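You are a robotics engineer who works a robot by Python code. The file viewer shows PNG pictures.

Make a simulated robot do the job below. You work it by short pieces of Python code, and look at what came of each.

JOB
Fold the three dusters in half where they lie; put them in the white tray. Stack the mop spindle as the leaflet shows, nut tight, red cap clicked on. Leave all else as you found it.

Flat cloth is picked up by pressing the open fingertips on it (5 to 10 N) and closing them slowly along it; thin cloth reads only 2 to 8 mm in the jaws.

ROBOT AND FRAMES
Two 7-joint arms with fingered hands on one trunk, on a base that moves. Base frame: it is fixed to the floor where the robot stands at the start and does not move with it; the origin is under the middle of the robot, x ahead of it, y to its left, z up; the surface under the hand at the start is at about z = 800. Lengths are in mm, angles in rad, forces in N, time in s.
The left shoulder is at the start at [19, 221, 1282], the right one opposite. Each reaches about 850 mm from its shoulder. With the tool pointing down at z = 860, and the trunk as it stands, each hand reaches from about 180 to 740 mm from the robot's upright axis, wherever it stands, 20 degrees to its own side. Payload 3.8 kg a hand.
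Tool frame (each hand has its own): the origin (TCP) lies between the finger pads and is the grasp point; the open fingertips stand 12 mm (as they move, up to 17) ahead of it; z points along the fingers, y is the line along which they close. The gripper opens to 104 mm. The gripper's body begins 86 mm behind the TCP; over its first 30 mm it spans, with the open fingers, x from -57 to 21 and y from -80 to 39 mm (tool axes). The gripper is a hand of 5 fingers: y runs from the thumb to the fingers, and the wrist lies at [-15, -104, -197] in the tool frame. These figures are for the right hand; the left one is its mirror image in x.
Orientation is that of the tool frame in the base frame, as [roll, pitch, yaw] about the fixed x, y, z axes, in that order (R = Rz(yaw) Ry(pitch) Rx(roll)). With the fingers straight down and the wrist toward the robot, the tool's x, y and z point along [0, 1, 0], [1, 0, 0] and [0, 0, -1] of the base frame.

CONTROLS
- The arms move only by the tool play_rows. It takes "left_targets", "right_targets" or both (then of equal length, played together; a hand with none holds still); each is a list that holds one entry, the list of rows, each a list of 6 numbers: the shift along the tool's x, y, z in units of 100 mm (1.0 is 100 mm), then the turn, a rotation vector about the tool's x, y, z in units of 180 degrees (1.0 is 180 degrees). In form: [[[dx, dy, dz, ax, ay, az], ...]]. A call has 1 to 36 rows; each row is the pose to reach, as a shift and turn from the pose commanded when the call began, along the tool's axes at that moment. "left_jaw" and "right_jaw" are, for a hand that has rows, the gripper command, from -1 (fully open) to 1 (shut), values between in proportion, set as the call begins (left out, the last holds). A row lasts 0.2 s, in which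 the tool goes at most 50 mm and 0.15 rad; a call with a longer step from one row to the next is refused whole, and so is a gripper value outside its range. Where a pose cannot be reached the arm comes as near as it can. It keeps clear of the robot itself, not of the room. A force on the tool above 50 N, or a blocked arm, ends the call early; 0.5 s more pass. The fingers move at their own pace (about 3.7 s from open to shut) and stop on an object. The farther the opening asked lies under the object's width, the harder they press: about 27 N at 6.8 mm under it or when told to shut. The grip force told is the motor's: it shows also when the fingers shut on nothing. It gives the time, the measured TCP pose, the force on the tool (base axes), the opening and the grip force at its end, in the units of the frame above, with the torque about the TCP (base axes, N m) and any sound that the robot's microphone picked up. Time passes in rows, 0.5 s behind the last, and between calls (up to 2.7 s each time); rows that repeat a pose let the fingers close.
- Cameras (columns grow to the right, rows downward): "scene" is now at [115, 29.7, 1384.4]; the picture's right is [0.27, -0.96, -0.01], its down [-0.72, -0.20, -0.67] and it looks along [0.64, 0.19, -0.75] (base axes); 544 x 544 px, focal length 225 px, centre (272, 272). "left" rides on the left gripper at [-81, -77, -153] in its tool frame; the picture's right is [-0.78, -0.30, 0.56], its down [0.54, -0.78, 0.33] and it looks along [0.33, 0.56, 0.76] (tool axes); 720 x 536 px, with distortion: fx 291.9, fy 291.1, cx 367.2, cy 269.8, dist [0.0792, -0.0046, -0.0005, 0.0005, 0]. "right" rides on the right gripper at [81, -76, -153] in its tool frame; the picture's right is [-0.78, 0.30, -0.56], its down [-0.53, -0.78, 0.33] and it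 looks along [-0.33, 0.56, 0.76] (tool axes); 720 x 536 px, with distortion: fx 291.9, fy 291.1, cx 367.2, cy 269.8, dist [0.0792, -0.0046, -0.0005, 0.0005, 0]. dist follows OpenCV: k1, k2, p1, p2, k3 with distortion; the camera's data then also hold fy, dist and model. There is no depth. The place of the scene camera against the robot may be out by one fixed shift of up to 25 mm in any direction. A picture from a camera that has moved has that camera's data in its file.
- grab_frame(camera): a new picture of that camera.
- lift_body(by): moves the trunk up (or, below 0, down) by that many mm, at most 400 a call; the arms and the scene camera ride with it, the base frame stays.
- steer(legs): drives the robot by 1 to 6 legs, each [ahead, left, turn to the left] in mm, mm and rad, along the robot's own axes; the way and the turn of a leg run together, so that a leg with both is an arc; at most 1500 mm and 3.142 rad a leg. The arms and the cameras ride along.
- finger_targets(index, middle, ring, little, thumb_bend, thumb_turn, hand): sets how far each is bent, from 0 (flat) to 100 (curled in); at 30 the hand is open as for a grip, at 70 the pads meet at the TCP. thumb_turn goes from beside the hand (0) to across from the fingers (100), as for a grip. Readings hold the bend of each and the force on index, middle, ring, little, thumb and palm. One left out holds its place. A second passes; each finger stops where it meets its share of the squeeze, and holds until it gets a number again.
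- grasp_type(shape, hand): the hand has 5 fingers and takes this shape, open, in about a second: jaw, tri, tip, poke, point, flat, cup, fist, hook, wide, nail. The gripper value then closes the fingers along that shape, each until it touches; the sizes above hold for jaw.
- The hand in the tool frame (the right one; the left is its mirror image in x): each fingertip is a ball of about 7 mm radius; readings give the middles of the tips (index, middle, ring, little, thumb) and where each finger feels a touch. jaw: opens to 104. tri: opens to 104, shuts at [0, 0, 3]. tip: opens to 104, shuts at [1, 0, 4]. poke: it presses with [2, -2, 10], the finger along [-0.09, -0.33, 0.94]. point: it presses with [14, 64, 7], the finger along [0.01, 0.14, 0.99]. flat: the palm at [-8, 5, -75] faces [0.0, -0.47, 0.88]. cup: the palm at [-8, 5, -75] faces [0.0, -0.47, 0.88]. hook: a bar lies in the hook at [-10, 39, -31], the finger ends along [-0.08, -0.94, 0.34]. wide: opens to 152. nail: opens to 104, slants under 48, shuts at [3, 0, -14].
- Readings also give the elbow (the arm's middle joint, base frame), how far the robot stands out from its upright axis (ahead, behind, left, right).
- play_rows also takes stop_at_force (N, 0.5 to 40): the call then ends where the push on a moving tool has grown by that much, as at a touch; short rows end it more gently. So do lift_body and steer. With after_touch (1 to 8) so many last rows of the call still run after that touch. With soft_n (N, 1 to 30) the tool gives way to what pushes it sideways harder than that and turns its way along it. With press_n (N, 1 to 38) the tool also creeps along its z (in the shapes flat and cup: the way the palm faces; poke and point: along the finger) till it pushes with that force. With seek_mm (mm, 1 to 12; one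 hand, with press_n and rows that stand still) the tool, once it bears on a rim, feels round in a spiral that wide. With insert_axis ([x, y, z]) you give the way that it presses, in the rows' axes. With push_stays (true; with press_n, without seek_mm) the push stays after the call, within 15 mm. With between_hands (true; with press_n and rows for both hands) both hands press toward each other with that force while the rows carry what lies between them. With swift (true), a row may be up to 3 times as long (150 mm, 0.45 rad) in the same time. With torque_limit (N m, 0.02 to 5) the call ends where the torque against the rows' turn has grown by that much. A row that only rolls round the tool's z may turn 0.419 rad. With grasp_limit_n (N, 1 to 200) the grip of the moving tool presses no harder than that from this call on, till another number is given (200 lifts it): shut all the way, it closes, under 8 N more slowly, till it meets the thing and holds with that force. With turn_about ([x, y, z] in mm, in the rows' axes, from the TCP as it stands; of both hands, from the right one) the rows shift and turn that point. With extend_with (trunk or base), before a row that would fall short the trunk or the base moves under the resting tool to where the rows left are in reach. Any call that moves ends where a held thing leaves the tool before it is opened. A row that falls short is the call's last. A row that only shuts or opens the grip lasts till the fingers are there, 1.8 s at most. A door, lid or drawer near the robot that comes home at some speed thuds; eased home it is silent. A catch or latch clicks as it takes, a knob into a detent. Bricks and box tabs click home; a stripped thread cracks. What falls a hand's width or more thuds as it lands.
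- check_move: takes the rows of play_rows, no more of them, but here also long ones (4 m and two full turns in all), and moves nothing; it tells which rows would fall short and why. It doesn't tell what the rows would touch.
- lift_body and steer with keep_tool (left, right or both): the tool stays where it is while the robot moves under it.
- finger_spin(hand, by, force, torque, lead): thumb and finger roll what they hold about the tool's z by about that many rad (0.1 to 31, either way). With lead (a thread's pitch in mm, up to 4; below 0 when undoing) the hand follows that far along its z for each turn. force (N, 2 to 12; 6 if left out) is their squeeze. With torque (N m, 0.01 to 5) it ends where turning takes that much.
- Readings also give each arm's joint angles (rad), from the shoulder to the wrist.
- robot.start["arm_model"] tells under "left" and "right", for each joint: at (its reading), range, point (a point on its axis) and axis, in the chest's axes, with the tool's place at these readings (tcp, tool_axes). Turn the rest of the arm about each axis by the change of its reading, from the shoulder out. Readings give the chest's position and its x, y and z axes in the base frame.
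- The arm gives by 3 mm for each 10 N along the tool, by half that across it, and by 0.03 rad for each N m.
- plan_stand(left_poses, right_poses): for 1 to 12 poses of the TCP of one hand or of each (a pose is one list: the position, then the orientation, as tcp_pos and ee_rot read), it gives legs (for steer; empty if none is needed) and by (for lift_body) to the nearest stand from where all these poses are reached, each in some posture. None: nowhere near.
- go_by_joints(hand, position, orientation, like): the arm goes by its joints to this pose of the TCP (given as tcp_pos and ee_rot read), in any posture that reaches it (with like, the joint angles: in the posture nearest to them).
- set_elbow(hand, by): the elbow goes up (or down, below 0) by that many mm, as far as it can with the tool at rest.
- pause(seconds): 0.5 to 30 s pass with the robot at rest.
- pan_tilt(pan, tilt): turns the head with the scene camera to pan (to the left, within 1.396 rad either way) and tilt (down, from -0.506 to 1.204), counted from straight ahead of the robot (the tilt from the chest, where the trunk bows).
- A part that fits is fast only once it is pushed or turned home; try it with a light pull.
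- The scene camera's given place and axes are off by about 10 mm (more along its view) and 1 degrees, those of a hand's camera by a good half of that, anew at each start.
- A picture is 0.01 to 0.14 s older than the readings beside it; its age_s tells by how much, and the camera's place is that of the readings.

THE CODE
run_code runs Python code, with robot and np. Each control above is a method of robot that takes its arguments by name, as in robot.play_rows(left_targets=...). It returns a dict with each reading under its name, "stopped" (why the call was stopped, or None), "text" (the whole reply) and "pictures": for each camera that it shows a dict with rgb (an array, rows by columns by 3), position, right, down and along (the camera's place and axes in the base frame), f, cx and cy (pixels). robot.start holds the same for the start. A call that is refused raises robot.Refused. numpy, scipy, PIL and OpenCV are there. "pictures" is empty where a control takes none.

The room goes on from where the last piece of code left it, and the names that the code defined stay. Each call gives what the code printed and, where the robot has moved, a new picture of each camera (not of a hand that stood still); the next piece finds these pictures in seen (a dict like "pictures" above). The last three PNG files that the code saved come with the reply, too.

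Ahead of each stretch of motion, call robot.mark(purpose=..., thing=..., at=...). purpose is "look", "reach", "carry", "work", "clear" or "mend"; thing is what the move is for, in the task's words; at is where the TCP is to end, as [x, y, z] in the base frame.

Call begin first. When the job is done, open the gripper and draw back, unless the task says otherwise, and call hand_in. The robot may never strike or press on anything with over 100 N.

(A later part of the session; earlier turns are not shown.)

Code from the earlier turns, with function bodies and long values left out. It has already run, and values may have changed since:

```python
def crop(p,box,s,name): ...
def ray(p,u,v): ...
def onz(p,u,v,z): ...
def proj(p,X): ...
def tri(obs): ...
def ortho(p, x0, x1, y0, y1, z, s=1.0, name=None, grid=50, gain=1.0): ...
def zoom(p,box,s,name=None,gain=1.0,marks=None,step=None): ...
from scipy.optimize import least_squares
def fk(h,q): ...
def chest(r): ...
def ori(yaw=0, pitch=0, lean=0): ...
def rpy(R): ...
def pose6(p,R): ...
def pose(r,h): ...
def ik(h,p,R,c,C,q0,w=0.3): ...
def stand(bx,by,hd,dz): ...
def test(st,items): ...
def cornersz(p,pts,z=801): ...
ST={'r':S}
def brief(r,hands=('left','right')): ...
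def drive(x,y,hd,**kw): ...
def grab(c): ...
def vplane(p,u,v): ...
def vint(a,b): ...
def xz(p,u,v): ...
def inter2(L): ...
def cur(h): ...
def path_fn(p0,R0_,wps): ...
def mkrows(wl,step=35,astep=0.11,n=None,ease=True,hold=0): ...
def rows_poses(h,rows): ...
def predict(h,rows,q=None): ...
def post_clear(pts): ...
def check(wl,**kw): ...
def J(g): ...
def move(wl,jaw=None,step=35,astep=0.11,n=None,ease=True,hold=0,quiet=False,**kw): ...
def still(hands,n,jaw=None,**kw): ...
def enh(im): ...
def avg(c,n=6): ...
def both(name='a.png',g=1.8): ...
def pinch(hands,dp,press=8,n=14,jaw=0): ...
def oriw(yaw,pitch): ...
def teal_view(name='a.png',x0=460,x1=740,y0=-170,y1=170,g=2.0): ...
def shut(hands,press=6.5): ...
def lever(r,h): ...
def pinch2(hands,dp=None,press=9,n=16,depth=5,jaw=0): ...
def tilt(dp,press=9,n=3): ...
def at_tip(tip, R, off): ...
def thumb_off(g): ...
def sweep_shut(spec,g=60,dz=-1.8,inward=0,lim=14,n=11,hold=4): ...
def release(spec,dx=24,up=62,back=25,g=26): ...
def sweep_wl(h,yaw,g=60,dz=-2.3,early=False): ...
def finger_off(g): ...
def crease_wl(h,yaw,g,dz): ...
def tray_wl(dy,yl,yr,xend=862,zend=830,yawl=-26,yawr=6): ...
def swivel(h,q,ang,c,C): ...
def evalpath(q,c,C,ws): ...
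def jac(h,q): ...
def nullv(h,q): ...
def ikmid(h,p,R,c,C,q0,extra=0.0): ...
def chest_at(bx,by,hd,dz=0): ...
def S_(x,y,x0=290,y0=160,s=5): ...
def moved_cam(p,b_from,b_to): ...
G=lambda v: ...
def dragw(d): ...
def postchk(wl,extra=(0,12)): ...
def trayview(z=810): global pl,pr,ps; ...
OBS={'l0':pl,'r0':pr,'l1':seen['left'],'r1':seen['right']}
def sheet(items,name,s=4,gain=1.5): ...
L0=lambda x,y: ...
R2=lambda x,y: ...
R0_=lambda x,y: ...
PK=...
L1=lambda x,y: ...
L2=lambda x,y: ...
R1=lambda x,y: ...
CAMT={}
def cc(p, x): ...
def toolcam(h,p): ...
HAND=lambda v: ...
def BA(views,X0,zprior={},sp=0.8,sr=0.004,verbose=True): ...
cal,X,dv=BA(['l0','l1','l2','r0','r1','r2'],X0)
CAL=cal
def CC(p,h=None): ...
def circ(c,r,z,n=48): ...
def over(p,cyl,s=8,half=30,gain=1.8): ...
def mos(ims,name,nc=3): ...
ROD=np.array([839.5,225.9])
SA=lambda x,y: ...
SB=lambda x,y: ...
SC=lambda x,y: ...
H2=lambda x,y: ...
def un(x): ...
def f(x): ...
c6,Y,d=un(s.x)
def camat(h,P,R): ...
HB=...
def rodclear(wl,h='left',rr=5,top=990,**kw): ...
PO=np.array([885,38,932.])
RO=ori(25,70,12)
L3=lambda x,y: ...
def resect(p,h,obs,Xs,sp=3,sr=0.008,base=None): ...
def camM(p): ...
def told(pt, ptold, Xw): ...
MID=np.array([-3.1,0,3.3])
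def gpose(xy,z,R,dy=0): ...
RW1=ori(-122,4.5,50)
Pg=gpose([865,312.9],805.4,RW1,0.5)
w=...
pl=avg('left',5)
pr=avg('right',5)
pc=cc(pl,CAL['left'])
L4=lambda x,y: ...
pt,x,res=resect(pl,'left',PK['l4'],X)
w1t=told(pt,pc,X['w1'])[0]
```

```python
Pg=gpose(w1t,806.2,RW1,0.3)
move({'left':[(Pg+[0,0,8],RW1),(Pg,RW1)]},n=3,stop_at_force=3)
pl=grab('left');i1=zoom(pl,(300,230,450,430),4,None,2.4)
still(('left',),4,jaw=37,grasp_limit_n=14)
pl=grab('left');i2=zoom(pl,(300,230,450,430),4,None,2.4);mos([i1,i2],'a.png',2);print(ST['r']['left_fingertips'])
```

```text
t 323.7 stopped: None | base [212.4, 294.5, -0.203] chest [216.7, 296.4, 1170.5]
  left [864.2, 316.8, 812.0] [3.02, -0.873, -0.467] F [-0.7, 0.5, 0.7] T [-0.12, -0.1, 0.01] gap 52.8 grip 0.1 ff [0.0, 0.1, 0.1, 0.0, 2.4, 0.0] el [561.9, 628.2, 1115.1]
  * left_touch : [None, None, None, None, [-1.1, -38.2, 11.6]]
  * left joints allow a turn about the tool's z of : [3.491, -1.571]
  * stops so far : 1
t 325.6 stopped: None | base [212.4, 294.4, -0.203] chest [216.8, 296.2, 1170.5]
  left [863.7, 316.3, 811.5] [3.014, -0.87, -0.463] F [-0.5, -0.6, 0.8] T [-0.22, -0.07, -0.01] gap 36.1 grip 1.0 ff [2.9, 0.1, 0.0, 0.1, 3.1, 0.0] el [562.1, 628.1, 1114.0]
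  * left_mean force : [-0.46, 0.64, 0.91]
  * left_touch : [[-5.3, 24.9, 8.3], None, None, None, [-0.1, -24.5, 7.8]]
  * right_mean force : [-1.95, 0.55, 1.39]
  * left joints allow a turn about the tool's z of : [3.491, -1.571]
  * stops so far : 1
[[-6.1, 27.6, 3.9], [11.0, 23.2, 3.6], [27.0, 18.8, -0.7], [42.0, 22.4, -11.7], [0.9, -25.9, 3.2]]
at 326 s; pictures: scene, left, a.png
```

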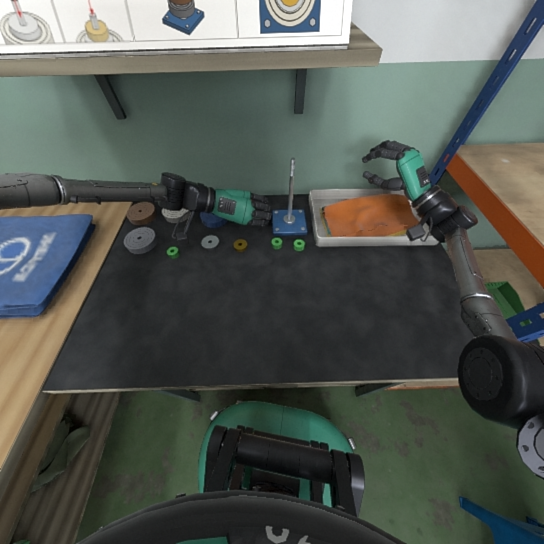

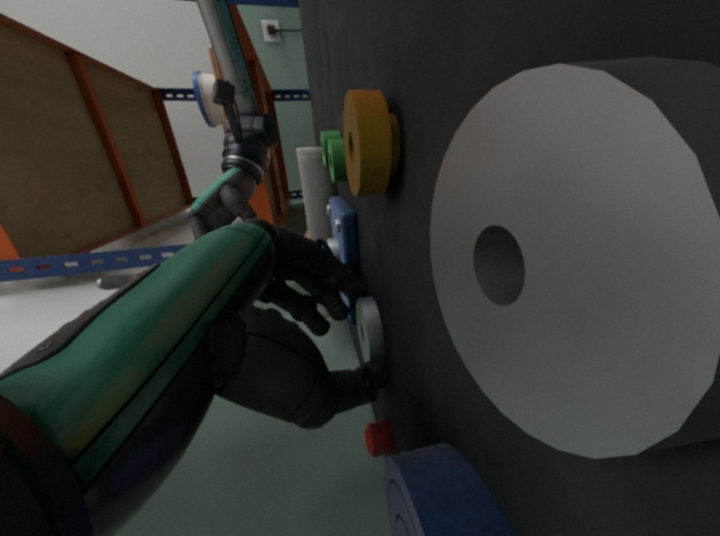

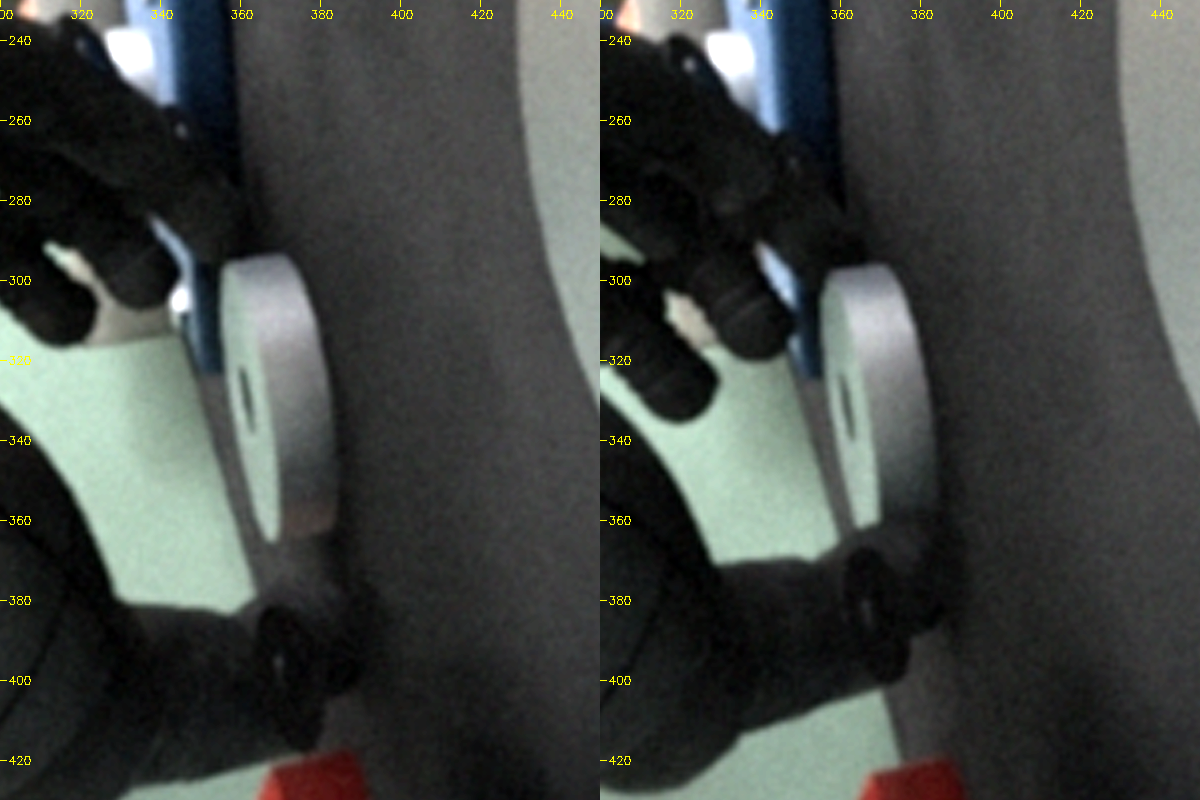

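```python
P,R=pose(ST['r'],'left');RW1b=ori(-122,0.8,50)
th=P+R@np.array([0,-31,3.]);Pn=th-RW1b@np.array([0,-31,3.])+[0,0,0.2]
print(Pn,(Pn+np.array([[-6.3,31,3.8],[0,-31,3]])@RW1b.T).round(1))
move({'left':[(P+[0,0,1.0],R),(Pn,RW1b)]},jaw=50,n=4)
pl=grab('left');i1=zoom(pl,(300,230,450,430),4,None,2.4);print(ST['r']['left_fingertips'])
still(('left',),5,jaw=34,grasp_limit_n=14)
pl=grab('left');i2=zoom(pl,(300,230,450,430),4,None,2.4);mos([i1,i2],'a.png',2);print(ST['r']['left_fingertips'])
```

```text
[863.63 316.06 809.6 ] [[846.2 290.3 802.8]
 [882.  341.1 807.2]]
t 327.0 stopped: None | base [212.4, 294.5, -0.203] chest [216.6, 296.8, 1170.6]
  left [865.7, 318.3, 812.3] [3.123, -0.874, -0.536] F [1.6, 2.8, 5.1] T [-0.36, 0.02, -0.01] gap 50.4 grip 0.1 ff [6.5, 0.0, 0.1, 0.0, 0.1, 0.0] el [561.9, 629.0, 1123.1]
  * left_touch : [[-8.2, 34.9, 11.2], None, None, None, None]
  * left joints allow a turn about the tool's z of : [3.491, -1.92]
  * stops so far : 1
[[-5.2, 32.8, 3.9], [11.8, 32.4, 4.2], [27.3, 32.3, 0.0], [42.2, 33.3, -12.4], [0.4, -32.7, 3.2]]
t 329.3 stopped: None | base [212.4, 294.4, -0.203] chest [216.1, 296.3, 1170.5]
  left [863.6, 315.6, 812.5] [3.12, -0.874, -0.537] F [-1.5, 0.0, 5.7] T [-0.32, 0.08, -0.09] gap 35.8 grip 7.1 ff [7.5, 0.1, 0.0, 0.0, 1.4, 0.1] el [562.8, 629.0, 1122.9]
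  * left_mean force : [-1.26, 0.64, 5.65]
  * left_touch : [[-6.5, 29.4, 11.2], None, None, None, [-0.5, -17.8, 4.9]]
  * right_mean force : [-1.88, 0.46, 1.21]
  * left joints allow a turn about the tool's z of : [3.491, -1.92]
  * stops so far : 1
[[-4.7, 29.1, 3.8], [10.4, 20.4, 2.7], [27.3, 18.5, 0.4], [43.3, 21.7, -12.5], [-0.8, -24.5, 2.7]]
at 329 s; pictures: scene, left, a.png
```

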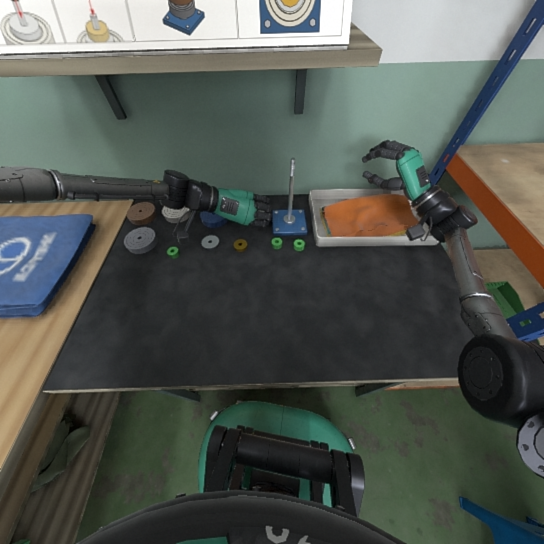

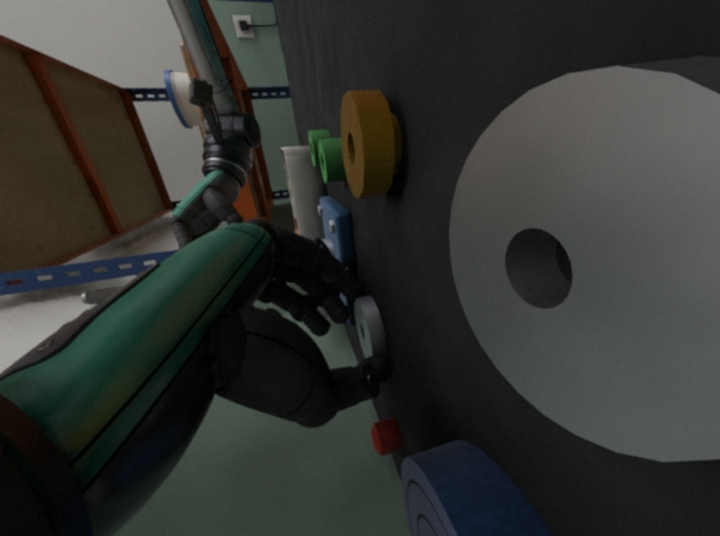

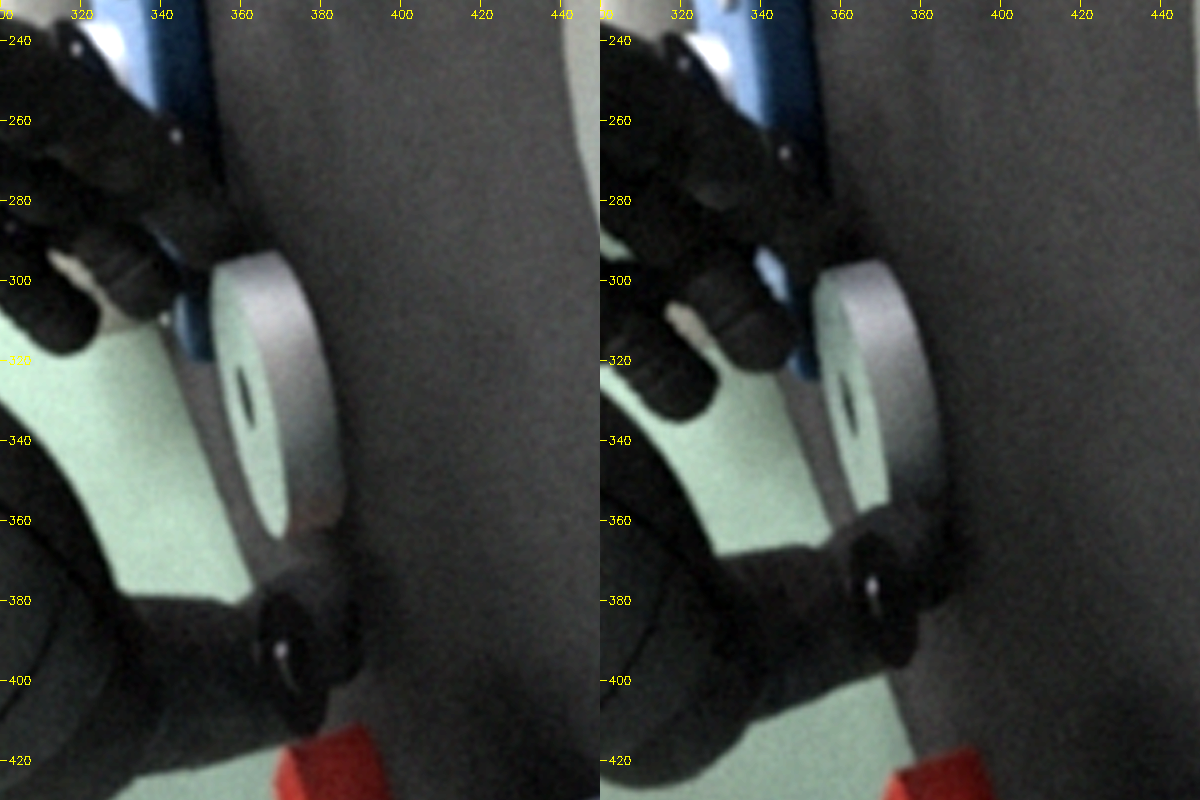

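```python
pl=avg('left',8);r=ST['r'];P,R=pose(r,'left');pc=cc(pl,CAL['left'])
def ball(p,Xc,rad,n=28):
    d=np.array(Xc)-p['position'];d/=np.linalg.norm(d);u=np.cross(d,[0.3,0.2,1]);u/=np.linalg.norm(u);v=np.cross(d,u);a=np.linspace(0,2*np.pi,n,endpoint=False)
    return proj(p,Xc+rad*(np.outer(np.cos(a),u)+np.outer(np.sin(a),v)))
tips=P+np.array(r['left_fingertips'])@R.T
def gam(p,g=0.55): 
    o=dict(p);o['rgb']=(255*(p['rgb']/255.)**g).astype(np.uint8);return o
mk=np.vstack([ball(pc,t,7.5) for t in tips]+[proj(pc,circ(w1t,22,z)) for z in (807.5,798.5)])
zoom(gam(pl),(290,250,420,410),7,'a.png',1.4,marks=mk);zoom(gam(pl),(290,250,420,410),7,'b.png',1.4)
print(tips.round(1),w1t)
```

```text
[[848.2 290.8 806.9]
 [860.4 293.7 819. ]
 [869.2 290.7 833.4]
 [868.  288.1 854. ]
 [877.8 335.6 809.8]] [864.61 315.84 807.54]
at 329 s; pictures: a.png, b.png
```

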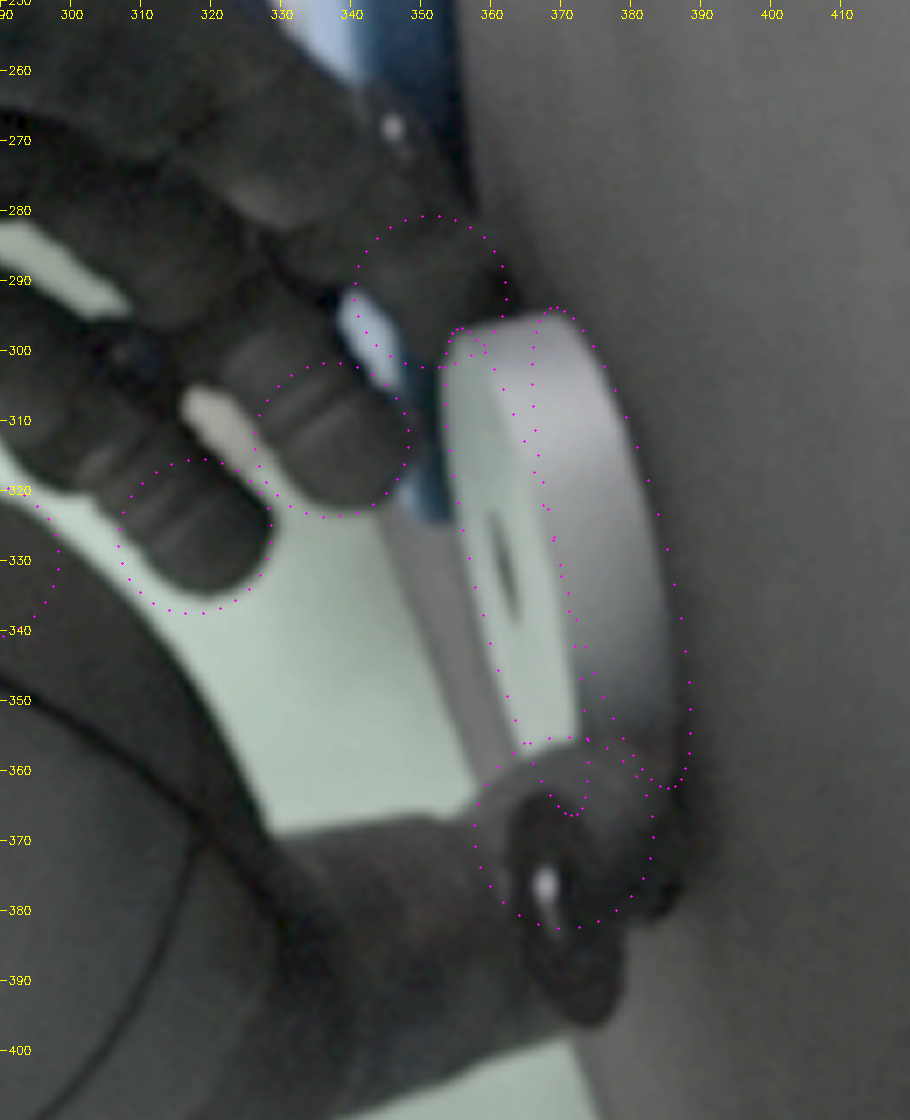

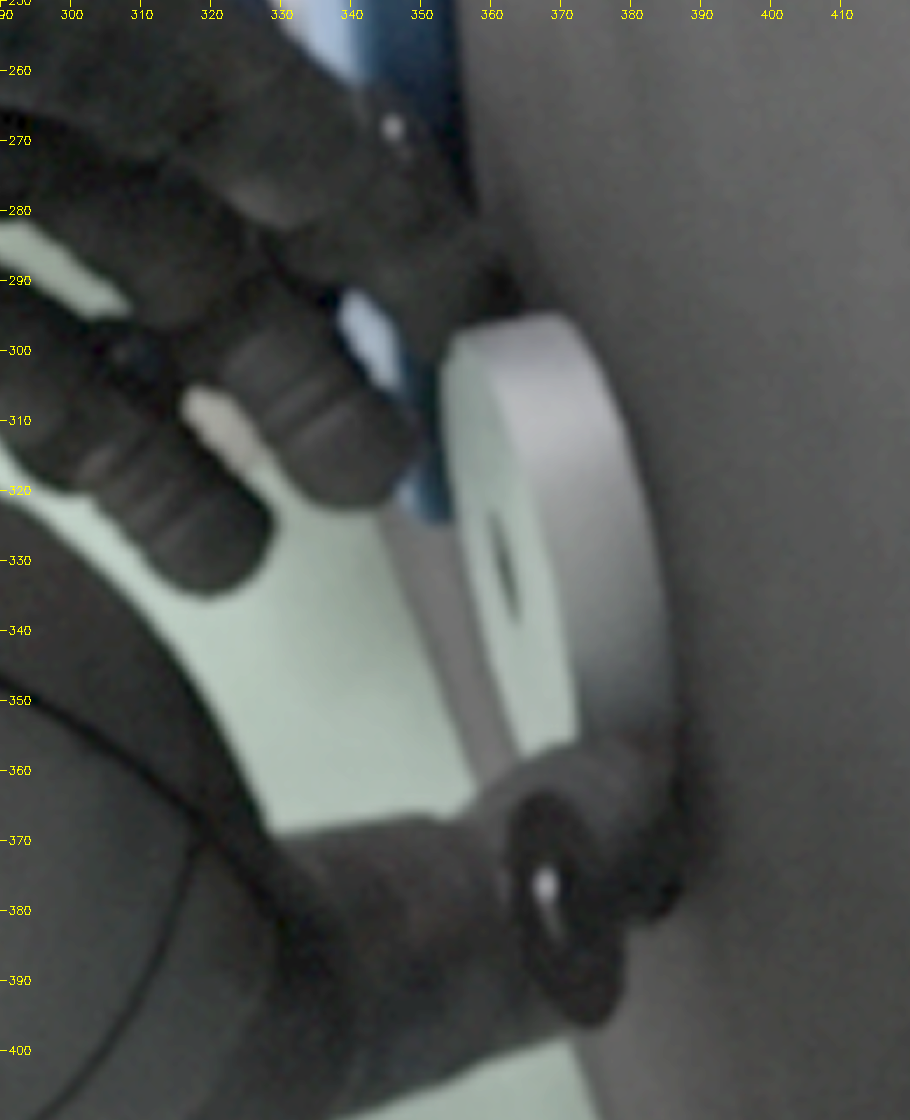

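```python
RW1=ori(-122,4.0,50);fdir=np.array([np.cos(np.radians(-32)),np.sin(np.radians(-32)),0]);ydir=ori(-122)[:,1]
Pn=np.array([864.0,316.3,812.6])+2.0*fdir+1.0*ydir
move({'left':[(Pn+[0,0,0.6],ori(-122,2,50)),(Pn,RW1)]},jaw=47,n=3)
pl=grab('left');i1=zoom(gam(pl),(300,230,450,430),4,None,1.4);print(ST['r']['left_fingertips'])
still(('left',),6,jaw=26,grasp_limit_n=14)
pl=grab('left');i2=zoom(gam(pl),(300,230,450,430),4,None,1.4);mos([i1,i2],'a.png',2);print(ST['r']['left_fingertips'])
```

```text
t 330.4 stopped: None | base [212.4, 294.4, -0.203] chest [216.4, 296.2, 1170.4]
  left [865.2, 313.9, 811.0] [3.041, -0.872, -0.482] F [-2.0, 0.3, 2.5] T [-0.15, -0.09, -0.04] gap 45.8 grip 0.0 ff [0.0, 0.0, 0.1, 0.1, 3.9, 0.0] el [563.0, 626.2, 1115.0]
  * left_touch : [None, None, None, None, [-3.3, -30.9, 10.5]]
  * left joints allow a turn about the tool's z of : [3.491, -1.571]
  * stops so far : 1
[[-5.0, 35.6, 4.1], [11.4, 26.2, 3.4], [27.2, 25.3, -0.1], [43.2, 27.7, -11.9], [1.1, -26.6, 2.1]]
t 332.7 stopped: None | base [212.4, 294.5, -0.203] chest [216.6, 296.4, 1170.4]
  left [865.6, 314.5, 811.6] [3.036, -0.872, -0.477] F [0.3, 0.3, 3.7] T [-0.38, 0.06, -0.06] gap 28.1 grip 8.5 ff [11.9, 0.0, 0.1, 0.0, 7.0, 0.1] el [563.2, 624.8, 1115.0]
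  * left_mean force : [-0.69, 0.3, 2.73]
  * left_touch : [[-5.9, 27.7, 9.0], None, None, None, [0.3, -16.4, 4.4]]
  * right_mean force : [-1.91, 0.44, 1.19]
  * left joints allow a turn about the tool's z of : [3.491, -1.571]
  * stops so far : 1
[[-5.1, 28.4, 4.6], [10.8, 14.7, 1.3], [27.0, 16.3, -0.4], [43.0, 18.0, -11.8], [0.5, -21.8, 2.7]]
at 333 s; pictures: scene, left, a.png
```

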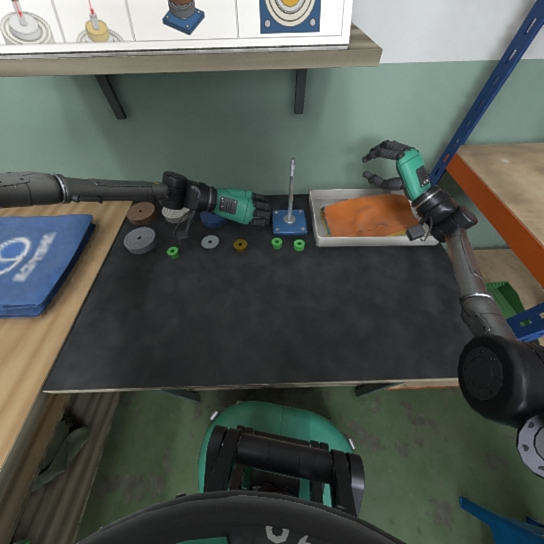

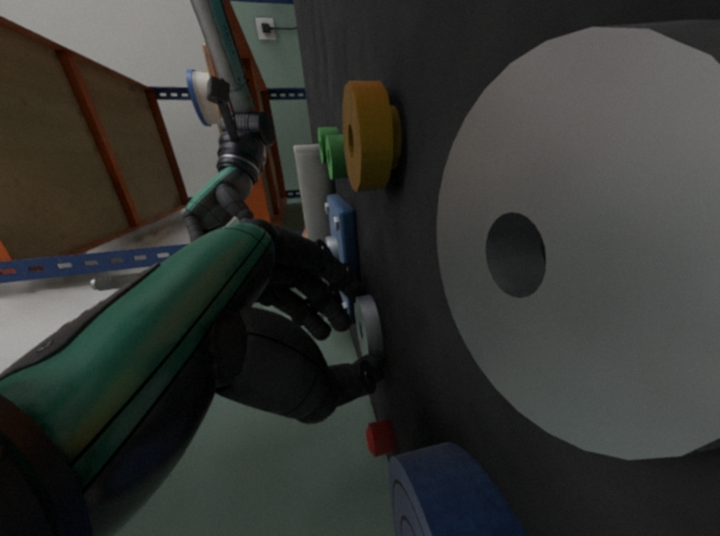

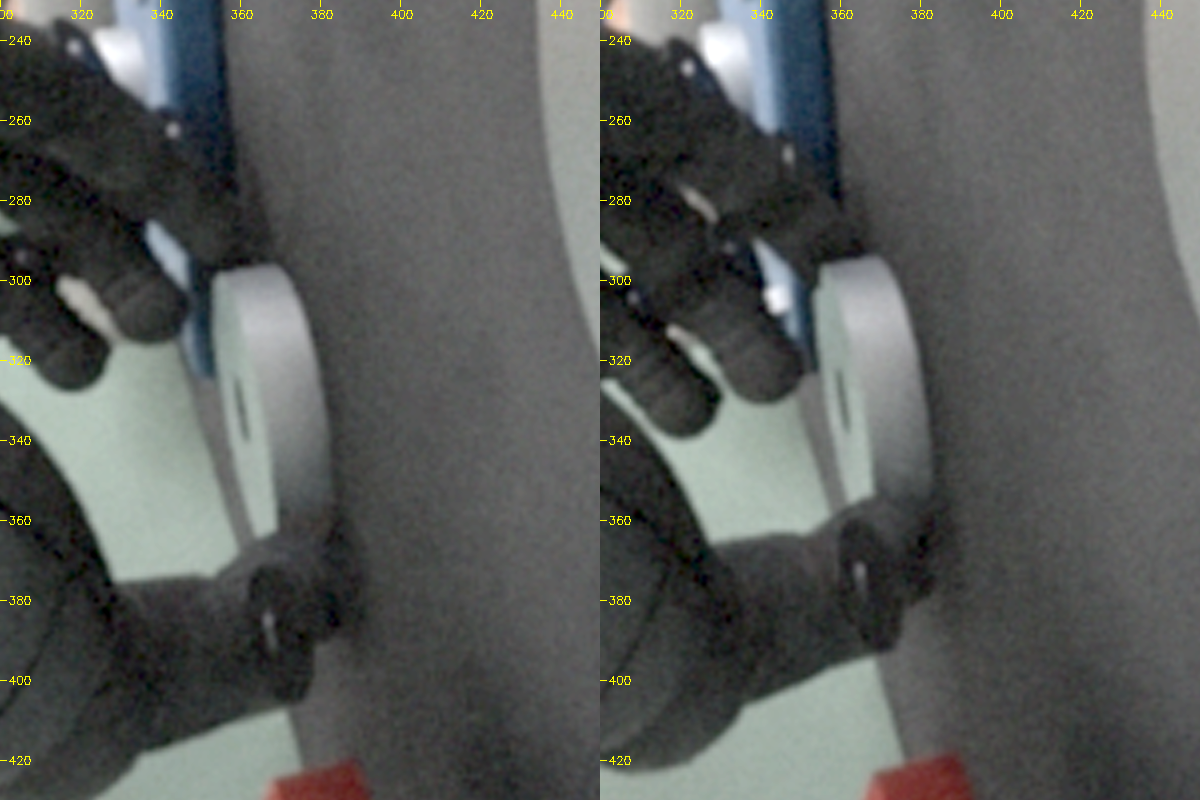

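```python
robot.mark(purpose="carry",thing="washer",at=[840,226,826])
P,R=pose(ST['r'],'left')
move({'left':[(P+[0,2,22],R)]},n=4)
pl=avg('left',4);zoom(gam(pl),(290,250,420,410),6,'a.png',1.4);print(ST['r']['left_fingertips'])
ps=avg('scene',4);zoom(gam(ps,0.7),(220,170,310,250),10,'b.png',1.2)
```

```text
t 334.1 stopped: None | base [212.4, 294.5, -0.203] chest [217.3, 296.4, 1170.7]
  left [866.6, 317.2, 831.3] [3.044, -0.869, -0.483] F [0.0, 0.4, -2.4] T [-0.17, -0.05, -0.03] gap 27.6 grip 10.6 ff [9.7, 0.0, 0.0, 0.1, 9.7, 0.0] el [561.9, 632.8, 1129.0]
  * left_touch : [[-5.3, 24.0, 5.3], None, None, None, [0.0, -16.9, 4.0]]
  * left joints allow a turn about the tool's z of : [3.491, -1.396]
  * stops so far : 1
[[-5.7, 28.8, 5.4], [10.8, 14.7, 1.3], [27.0, 16.3, -0.4], [43.0, 18.0, -11.8], [0.5, -21.4, 3.3]]
at 334 s; pictures: scene, left, a.png, b.png
```

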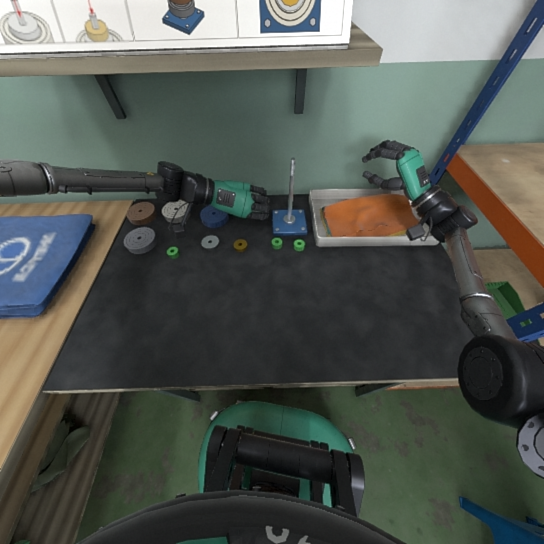

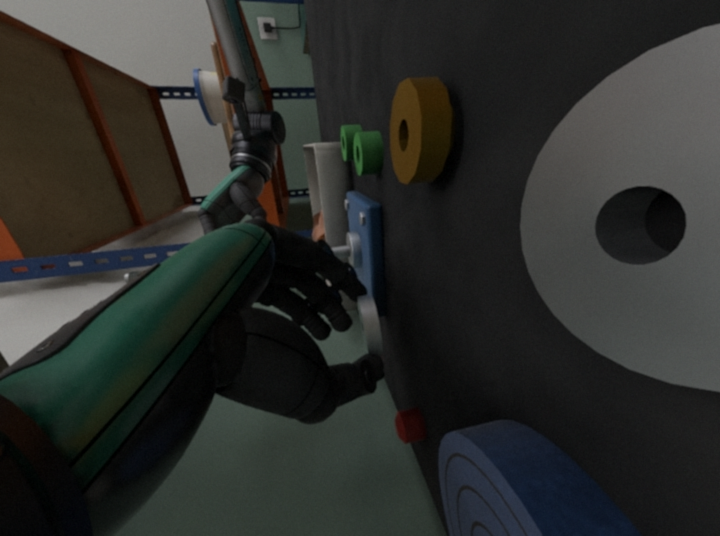

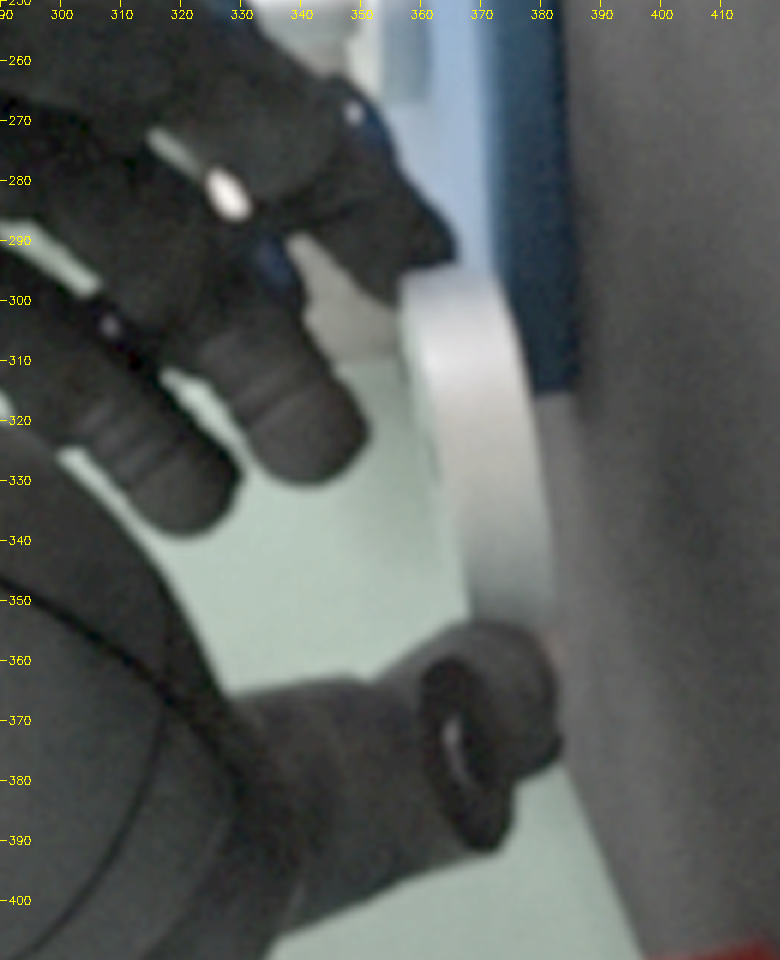

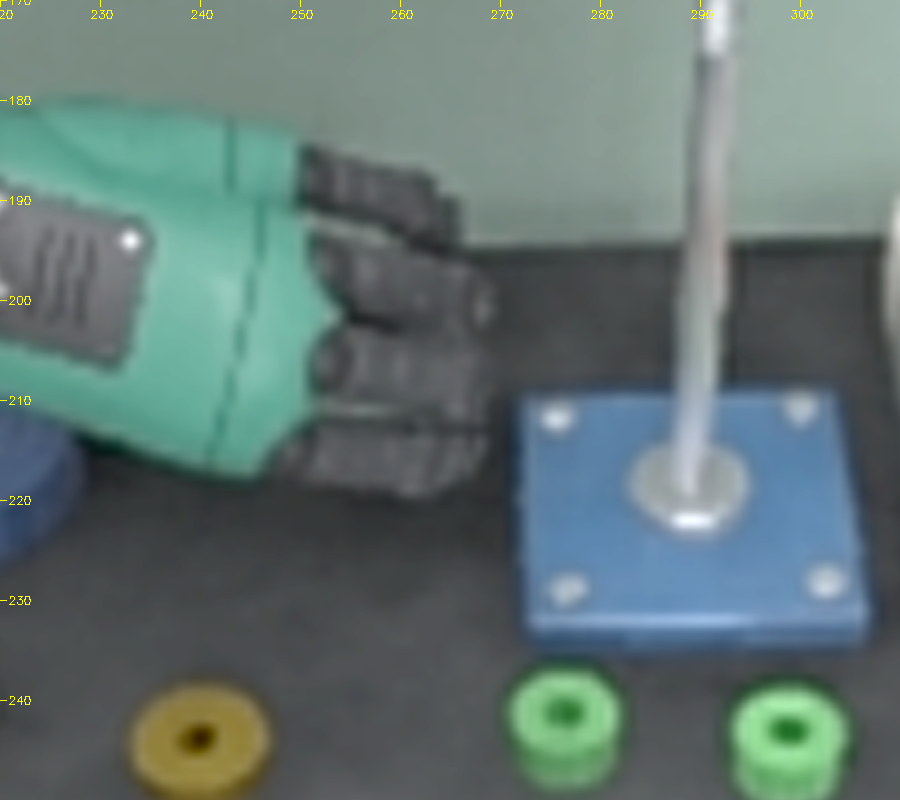

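```python
SPH=[([15,-104,-197],48),([15,-71,-153],38),([-88,-88,-168],32)]
def shelfclear(wl,h='left',**kw):
    m=1e9
    for P,R in rows_poses(h,mkrows(wl,**kw)[h]): m=min(m,shelf1(P,R))
    return m
def shelf1(P,R):
    pts=np.vstack([P+HB@R.T]+[P+R@np.array(s_[0]) for s_ in SPH]);rad=np.r_[np.zeros(len(HB)),[s_[1] for s_ in SPH]]
    d=np.linalg.norm(np.stack([np.maximum(0,749-pts[:,0]),np.maximum(0,135-pts[:,1]),np.maximum(0,1150-pts[:,2])],1),axis=1)-rad
    return d.min()
def pinch(r=None):
    t=(r or ST['r'])['left_touch'];return (np.array(t[0])+np.array(t[4]))/2
RT=ori(-70,4,50);off=pinch();print(off,RT@off)
Pt=np.r_[ROD+[0.5,2],1005]-RT@off;print(Pt)
w={'left':[([858,328,875],ori(-114,4,50)),([830,330,940],ori(-90,4,50)),([802,285,998],ori(-74,4,50)),([812,242,1011],RT),(Pt,RT)]}
check(w,step=28);print('rod',rodclear(w,step=28),'shelf',shelfclear(w,step=28))
```

```text
[-2.65  3.55  4.65] [ 3.08 -3.02 -4.76]
[ 836.92  230.92 1009.76]
15 rows; every row is in reach
left fingertips at the last pose, as now bent (base frame): [[846.0, 203.0, 1004.0], [849.0, 220.0, 1018.0], [858.0, 223.0, 1032.0], [859.0, 223.0, 1052.0], [831.0, 252.0, 1007.0]]
  left maxerr 0.0 q [ 2.16  0.51 -2.19  1.84  0.59 -0.77  0.67] elbow [ 565.  575. 1272.] post 486
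rod 2.017703441871448 shelf 15.562568212705983
at 334 s; pictures: scene
```

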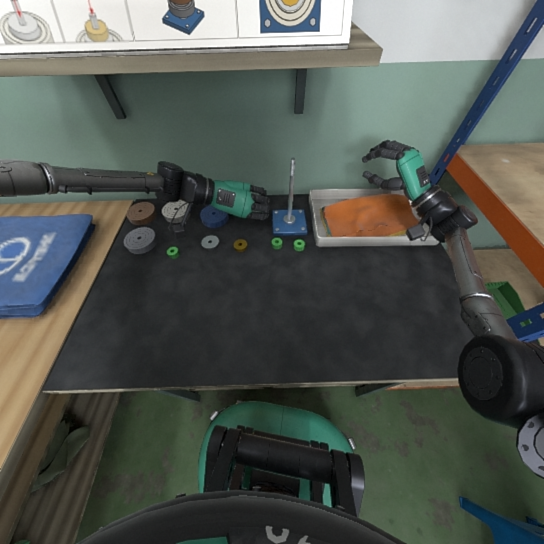

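```python
move(w,step=26)
def look(name='a.png',n=4):
    global pl,pr
    pl=avg('left',n);pr=avg('right',n)
    i1=zoom(gam(pl,0.7),(310,260,440,400),6,None,1.3);i2=zoom(gam(pr,0.7),(70,45,210,185),6,None,1.1);mos([i1,i2],name,2)
look();print(ST['r']['left_fingertips'],ST['r']['left_joint angles'])
```

```text
t 337.8 stopped: None | base [212.4, 294.5, -0.203] chest [217.1, 296.4, 1170.3]
  left [836.5, 231.3, 1010.4] [3.036, -0.87, 0.426] F [-0.5, 0.8, -2.0] T [-0.09, -0.16, -0.07] gap 27.6 grip 5.3 ff [6.0, 0.0, 0.1, 0.0, 6.0, 0.0] el [566.8, 581.0, 1261.1]
  * left_touch : [[-4.1, 23.1, 6.5], None, None, None, [0.0, -18.2, 3.6]]
  * left joints allow a turn about the tool's z of : [3.142, -1.92]
  * stops so far : 1
[[-5.9, 27.7, 5.1], [10.7, 16.4, 3.5], [27.4, 14.3, 0.0], [43.0, 18.0, -11.8], [-0.7, -22.6, 3.2]] [2.121, 0.539, -2.133, 1.84, 0.599, -0.796, 0.614]
at 338 s; pictures: scene, left, a.png
```

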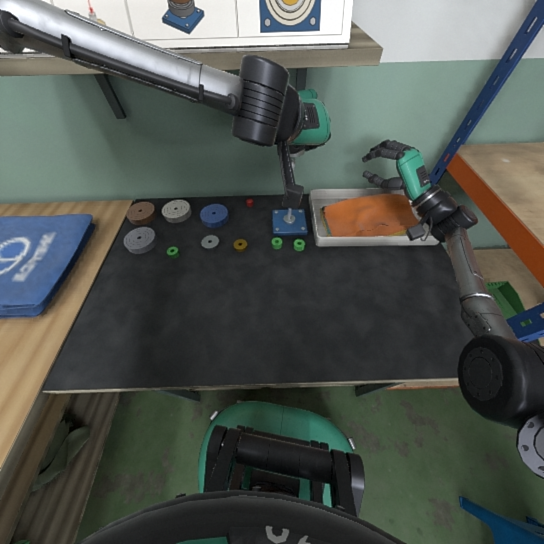

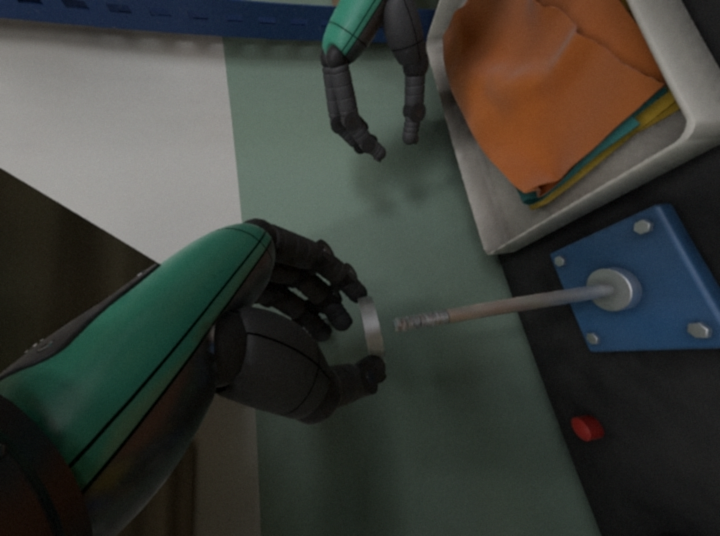

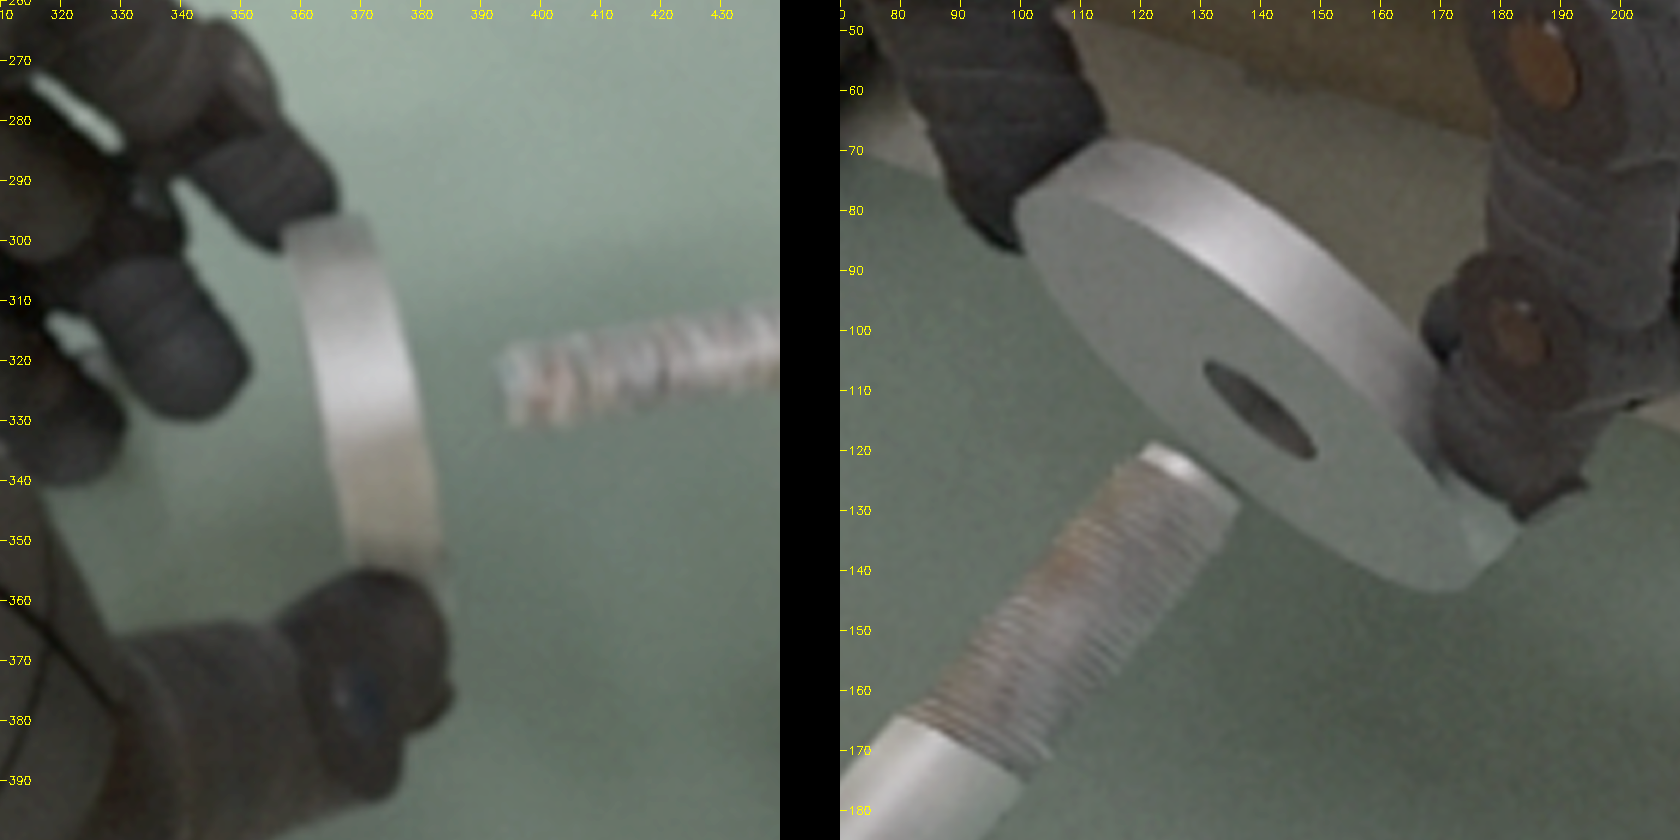

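```python
from scipy.ndimage import map_coordinates,gaussian_filter
def prep(p,s=0.7): return gaussian_filter(np.sqrt(p['rgb'].astype(float)+4),(s,s,0))
def edge_search(I,uv,nrm,rng_):
    t=np.arange(-rng_-1,rng_+1.01,0.25);tan=np.stack([-nrm[:,1],nrm[:,0]],1);V=0
    for a_ in (-1,0,1):
        pts=uv[:,None,:]+t[None,:,None]*nrm[:,None,:]+a_*tan[:,None,:]
        V=V+np.stack([map_coordinates(I[...,k],[pts[...,1],pts[...,0]],order=1,mode='nearest') for k in range(3)],-1)/3
    G=np.linalg.norm(V[:,8:]-V[:,:-8],axis=-1);tt=t[4:-4];W=G*np.exp(-0.5*(tt/(rng_*0.9))**2)
    j=W.argmax(1);ok=(j>0)&(j<len(tt)-1);j=np.clip(j,1,len(tt)-2);i=np.arange(len(j))
    # climb to the local maximum of the raw gradient
    for _ in range(4): j=np.clip(j+np.where(G[i,j+1]>G[i,j],1,np.where(G[i,j-1]>G[i,j],-1,0)),1,len(tt)-2)
    ok&=(j>1)&(j<len(tt)-2)&(uv[:,0]>3)&(uv[:,0]<716)&(uv[:,1]>3)&(uv[:,1]<532)
    return tt[j],np.where(ok,G[i,j],0)
def sil(p,c0,ax,rad,hs):
    d=c0-p['position'];d=d-ax*(d@ax);D=np.linalg.norm(d);d/=D;s_=np.cross(ax,d);k_=rad/D;o=[]
    for sg in (1,-1): o+=[c0+ax*h+rad*(-d*k_+sg*s_*np.sqrt(1-k_*k_)) for h in hs]
    return np.array(o),np.tile(ax,(len(o),1))
def nrm2(p,Xp,T):
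    uv=proj(p,Xp);t=proj(p,Xp+0.1*T)-uv;t/=np.linalg.norm(t,axis=1)[:,None]+1e-12;return uv,np.stack([t[:,1],-t[:,0]],1)
RTOP=984.5
def rodcam(p,h,z0,x0=None,rngs=(7,4,2,1.5),top_uv=None,z1=982):
    I=prep(p);x=np.zeros(4) if x0 is None else x0.copy();hs=np.arange(z0,z1,2.5)
    cam=lambda x: cc(p,CAL[h]+np.r_[0,0,0,x[:3]])
    for rg in rngs:
        Xp,T=sil(cam(x),np.r_[ROD,0.],np.array([0,0,1.]),4.85+x[3],hs);uv,n=nrm2(cam(x),Xp,T);d,g=edge_search(I,uv,n,rg);tg=uv+d[:,None]*n;w_=np.minimum(g/0.8,1)
        def f(x):
            Xp,T=sil(cam(x),np.r_[ROD,0.],np.array([0,0,1.]),4.85+x[3],hs);o=[w_*((proj(cam(x),Xp)-tg)*n).sum(1),x[:3]/0.03,[x[3]/0.15]]
            if top_uv is not None: o.append(3*(proj(cam(x),np.r_[ROD,RTOP])[0]-top_uv)*[1,0.2])
            return np.concatenate(o)
        x=least_squares(f,x,loss='soft_l1',f_scale=0.5,x_scale=[.01,.01,.01,.3]).x
    return cam(x),x
def cylpts(p,x,rad,H,rh=5.35,n=60):
    ax=np.array([x[3],x[4],1.]);ax/=np.linalg.norm(ax);u=np.cross([0,1,0],ax);u/=np.linalg.norm(u);v=np.cross(ax,u);a=np.linspace(0,2*np.pi,n,endpoint=False)
    Rr=np.outer(np.cos(a),u)+np.outer(np.sin(a),v);Tt=np.cross(ax,Rr);c0=x[:3];P_,T_,V_=[],[],[]
    for h_,sg in ((0,-1),(H,1)):
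        q=c0+ax*h_+rad*Rr;e=p['position']-q;e/=np.linalg.norm(e,axis=1)[:,None];face=sg*(e@ax)>0.03;P_.append(q);T_.append(Tt);V_.append(face|((e*Rr).sum(1)>0.1))
        if rh: P_.append((c0+ax*h_+rh*Rr)[::2]);T_.append(Tt[::2]);V_.append((sg*(e@ax)>0.15)[::2])
    s_,t_=sil(p,c0,ax,rad,np.linspace(0.15,0.85,6)*H);P_.append(s_);T_.append(t_);V_.append(np.ones(len(s_),bool))
    return np.vstack(P_),np.vstack(T_),np.concatenate(V_)
def fitcyl(cams,x0,rad,H,rh=5.35,rngs=(6,4,3,2,1.5,1.5),fit_size=True,excl=None,prior=None):
    Is=[prep(p) for p in cams];x=np.r_[x0,rad,H].astype(float)
    for rg in rngs:
        D=[]
        for k,(p,I) in enumerate(zip(cams,Is)):
            Xp,T,V=cylpts(p,x,x[5],x[6],rh);uv,n=nrm2(p,Xp,T);d,g=edge_search(I,uv,n,rg)
            if excl: V&=~excl(k,p,Xp,uv)
            D.append((uv+d[:,None]*n,n,np.minimum(g/0.8,1)*V))
        def f(x):
            o=[w_*((proj(p,cylpts(p,x,x[5],x[6],rh)[0])-tg)*n).sum(1) for p,(tg,n,w_) in zip(cams,D)]
            s_=0.5 if fit_size else 0.02;o+=[[(x[5]-rad)/s_,(x[6]-H)/s_],(x[:3]-x0[:3])/20,(x[3:5]-x0[3:5])/0.5]
            if prior: o.append(prior(x))
            return np.concatenate(o)
        s=least_squares(f,x,loss='cauchy',f_scale=0.4*rg,x_scale=[1,1,1,.03,.03,1,1]);x=s.x
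    return x
def draw(p,x,rh=5.35,rod=True):
    Xp,T,V=cylpts(p,x,x[5],x[6],rh);m=[proj(p,Xp[V])]
    if rod: m+=[proj(p,sil(p,np.r_[ROD,0.],np.array([0,0,1.]),4.85,np.arange(940,985,4))[0]),proj(p,circ(ROD,4.85,RTOP,16))]
    return np.vstack(m)
camR,xR=rodcam(OBS['robs'],'right',880,rngs=(3,2,1.5));print('right',np.degrees(xR[:3]).round(2),xR[3])
camL,xL=rodcam(pl,'left',840,top_uv=np.array([395.5,324.5]));print('left',np.degrees(xL[:3]).round(2),xL[3],proj(cc(pl,CAL['left']),np.r_[ROD,RTOP]))
def camRnow(): 
    o=dict(camR);o['rgb']=pr['rgb'];return o
hole=tri([(camRnow(),139.8,113.4),(camL,376,328)]);print(hole)
x=fitcyl([camL,camRnow()],np.r_[hole[0],0.15,0],22,9,rngs=(4,3,2,1.5,1.5));print(x.round(3))
def show(x,name='a.png',rh=5.35,big=1.0):
    hw=70*big;s_=6/big
    mos([zoom(gam(camL,0.7),(378-hw,328-hw,378+hw,328+hw),s_,None,1.3,marks=draw(camL,x,rh)),zoom(gam(camRnow(),0.7),(140-hw,112-hw,140+hw,112+hw),s_,None,1.1,marks=draw(camR,x,rh))],name,2)
show(x)
```

```text
right [ 0.24  0.22 -0.14] 0.16738984002348728
left [-1.22 -0.88 -0.66] -0.29029942410866466 [[391.53 316.25]]
(array([845.05, 234.31, 999.24]), [0.7, 0.7])
[842.24 229.12 998.14   0.14   0.02  22.55   9.37]
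at 338 s; pictures: a.png
```

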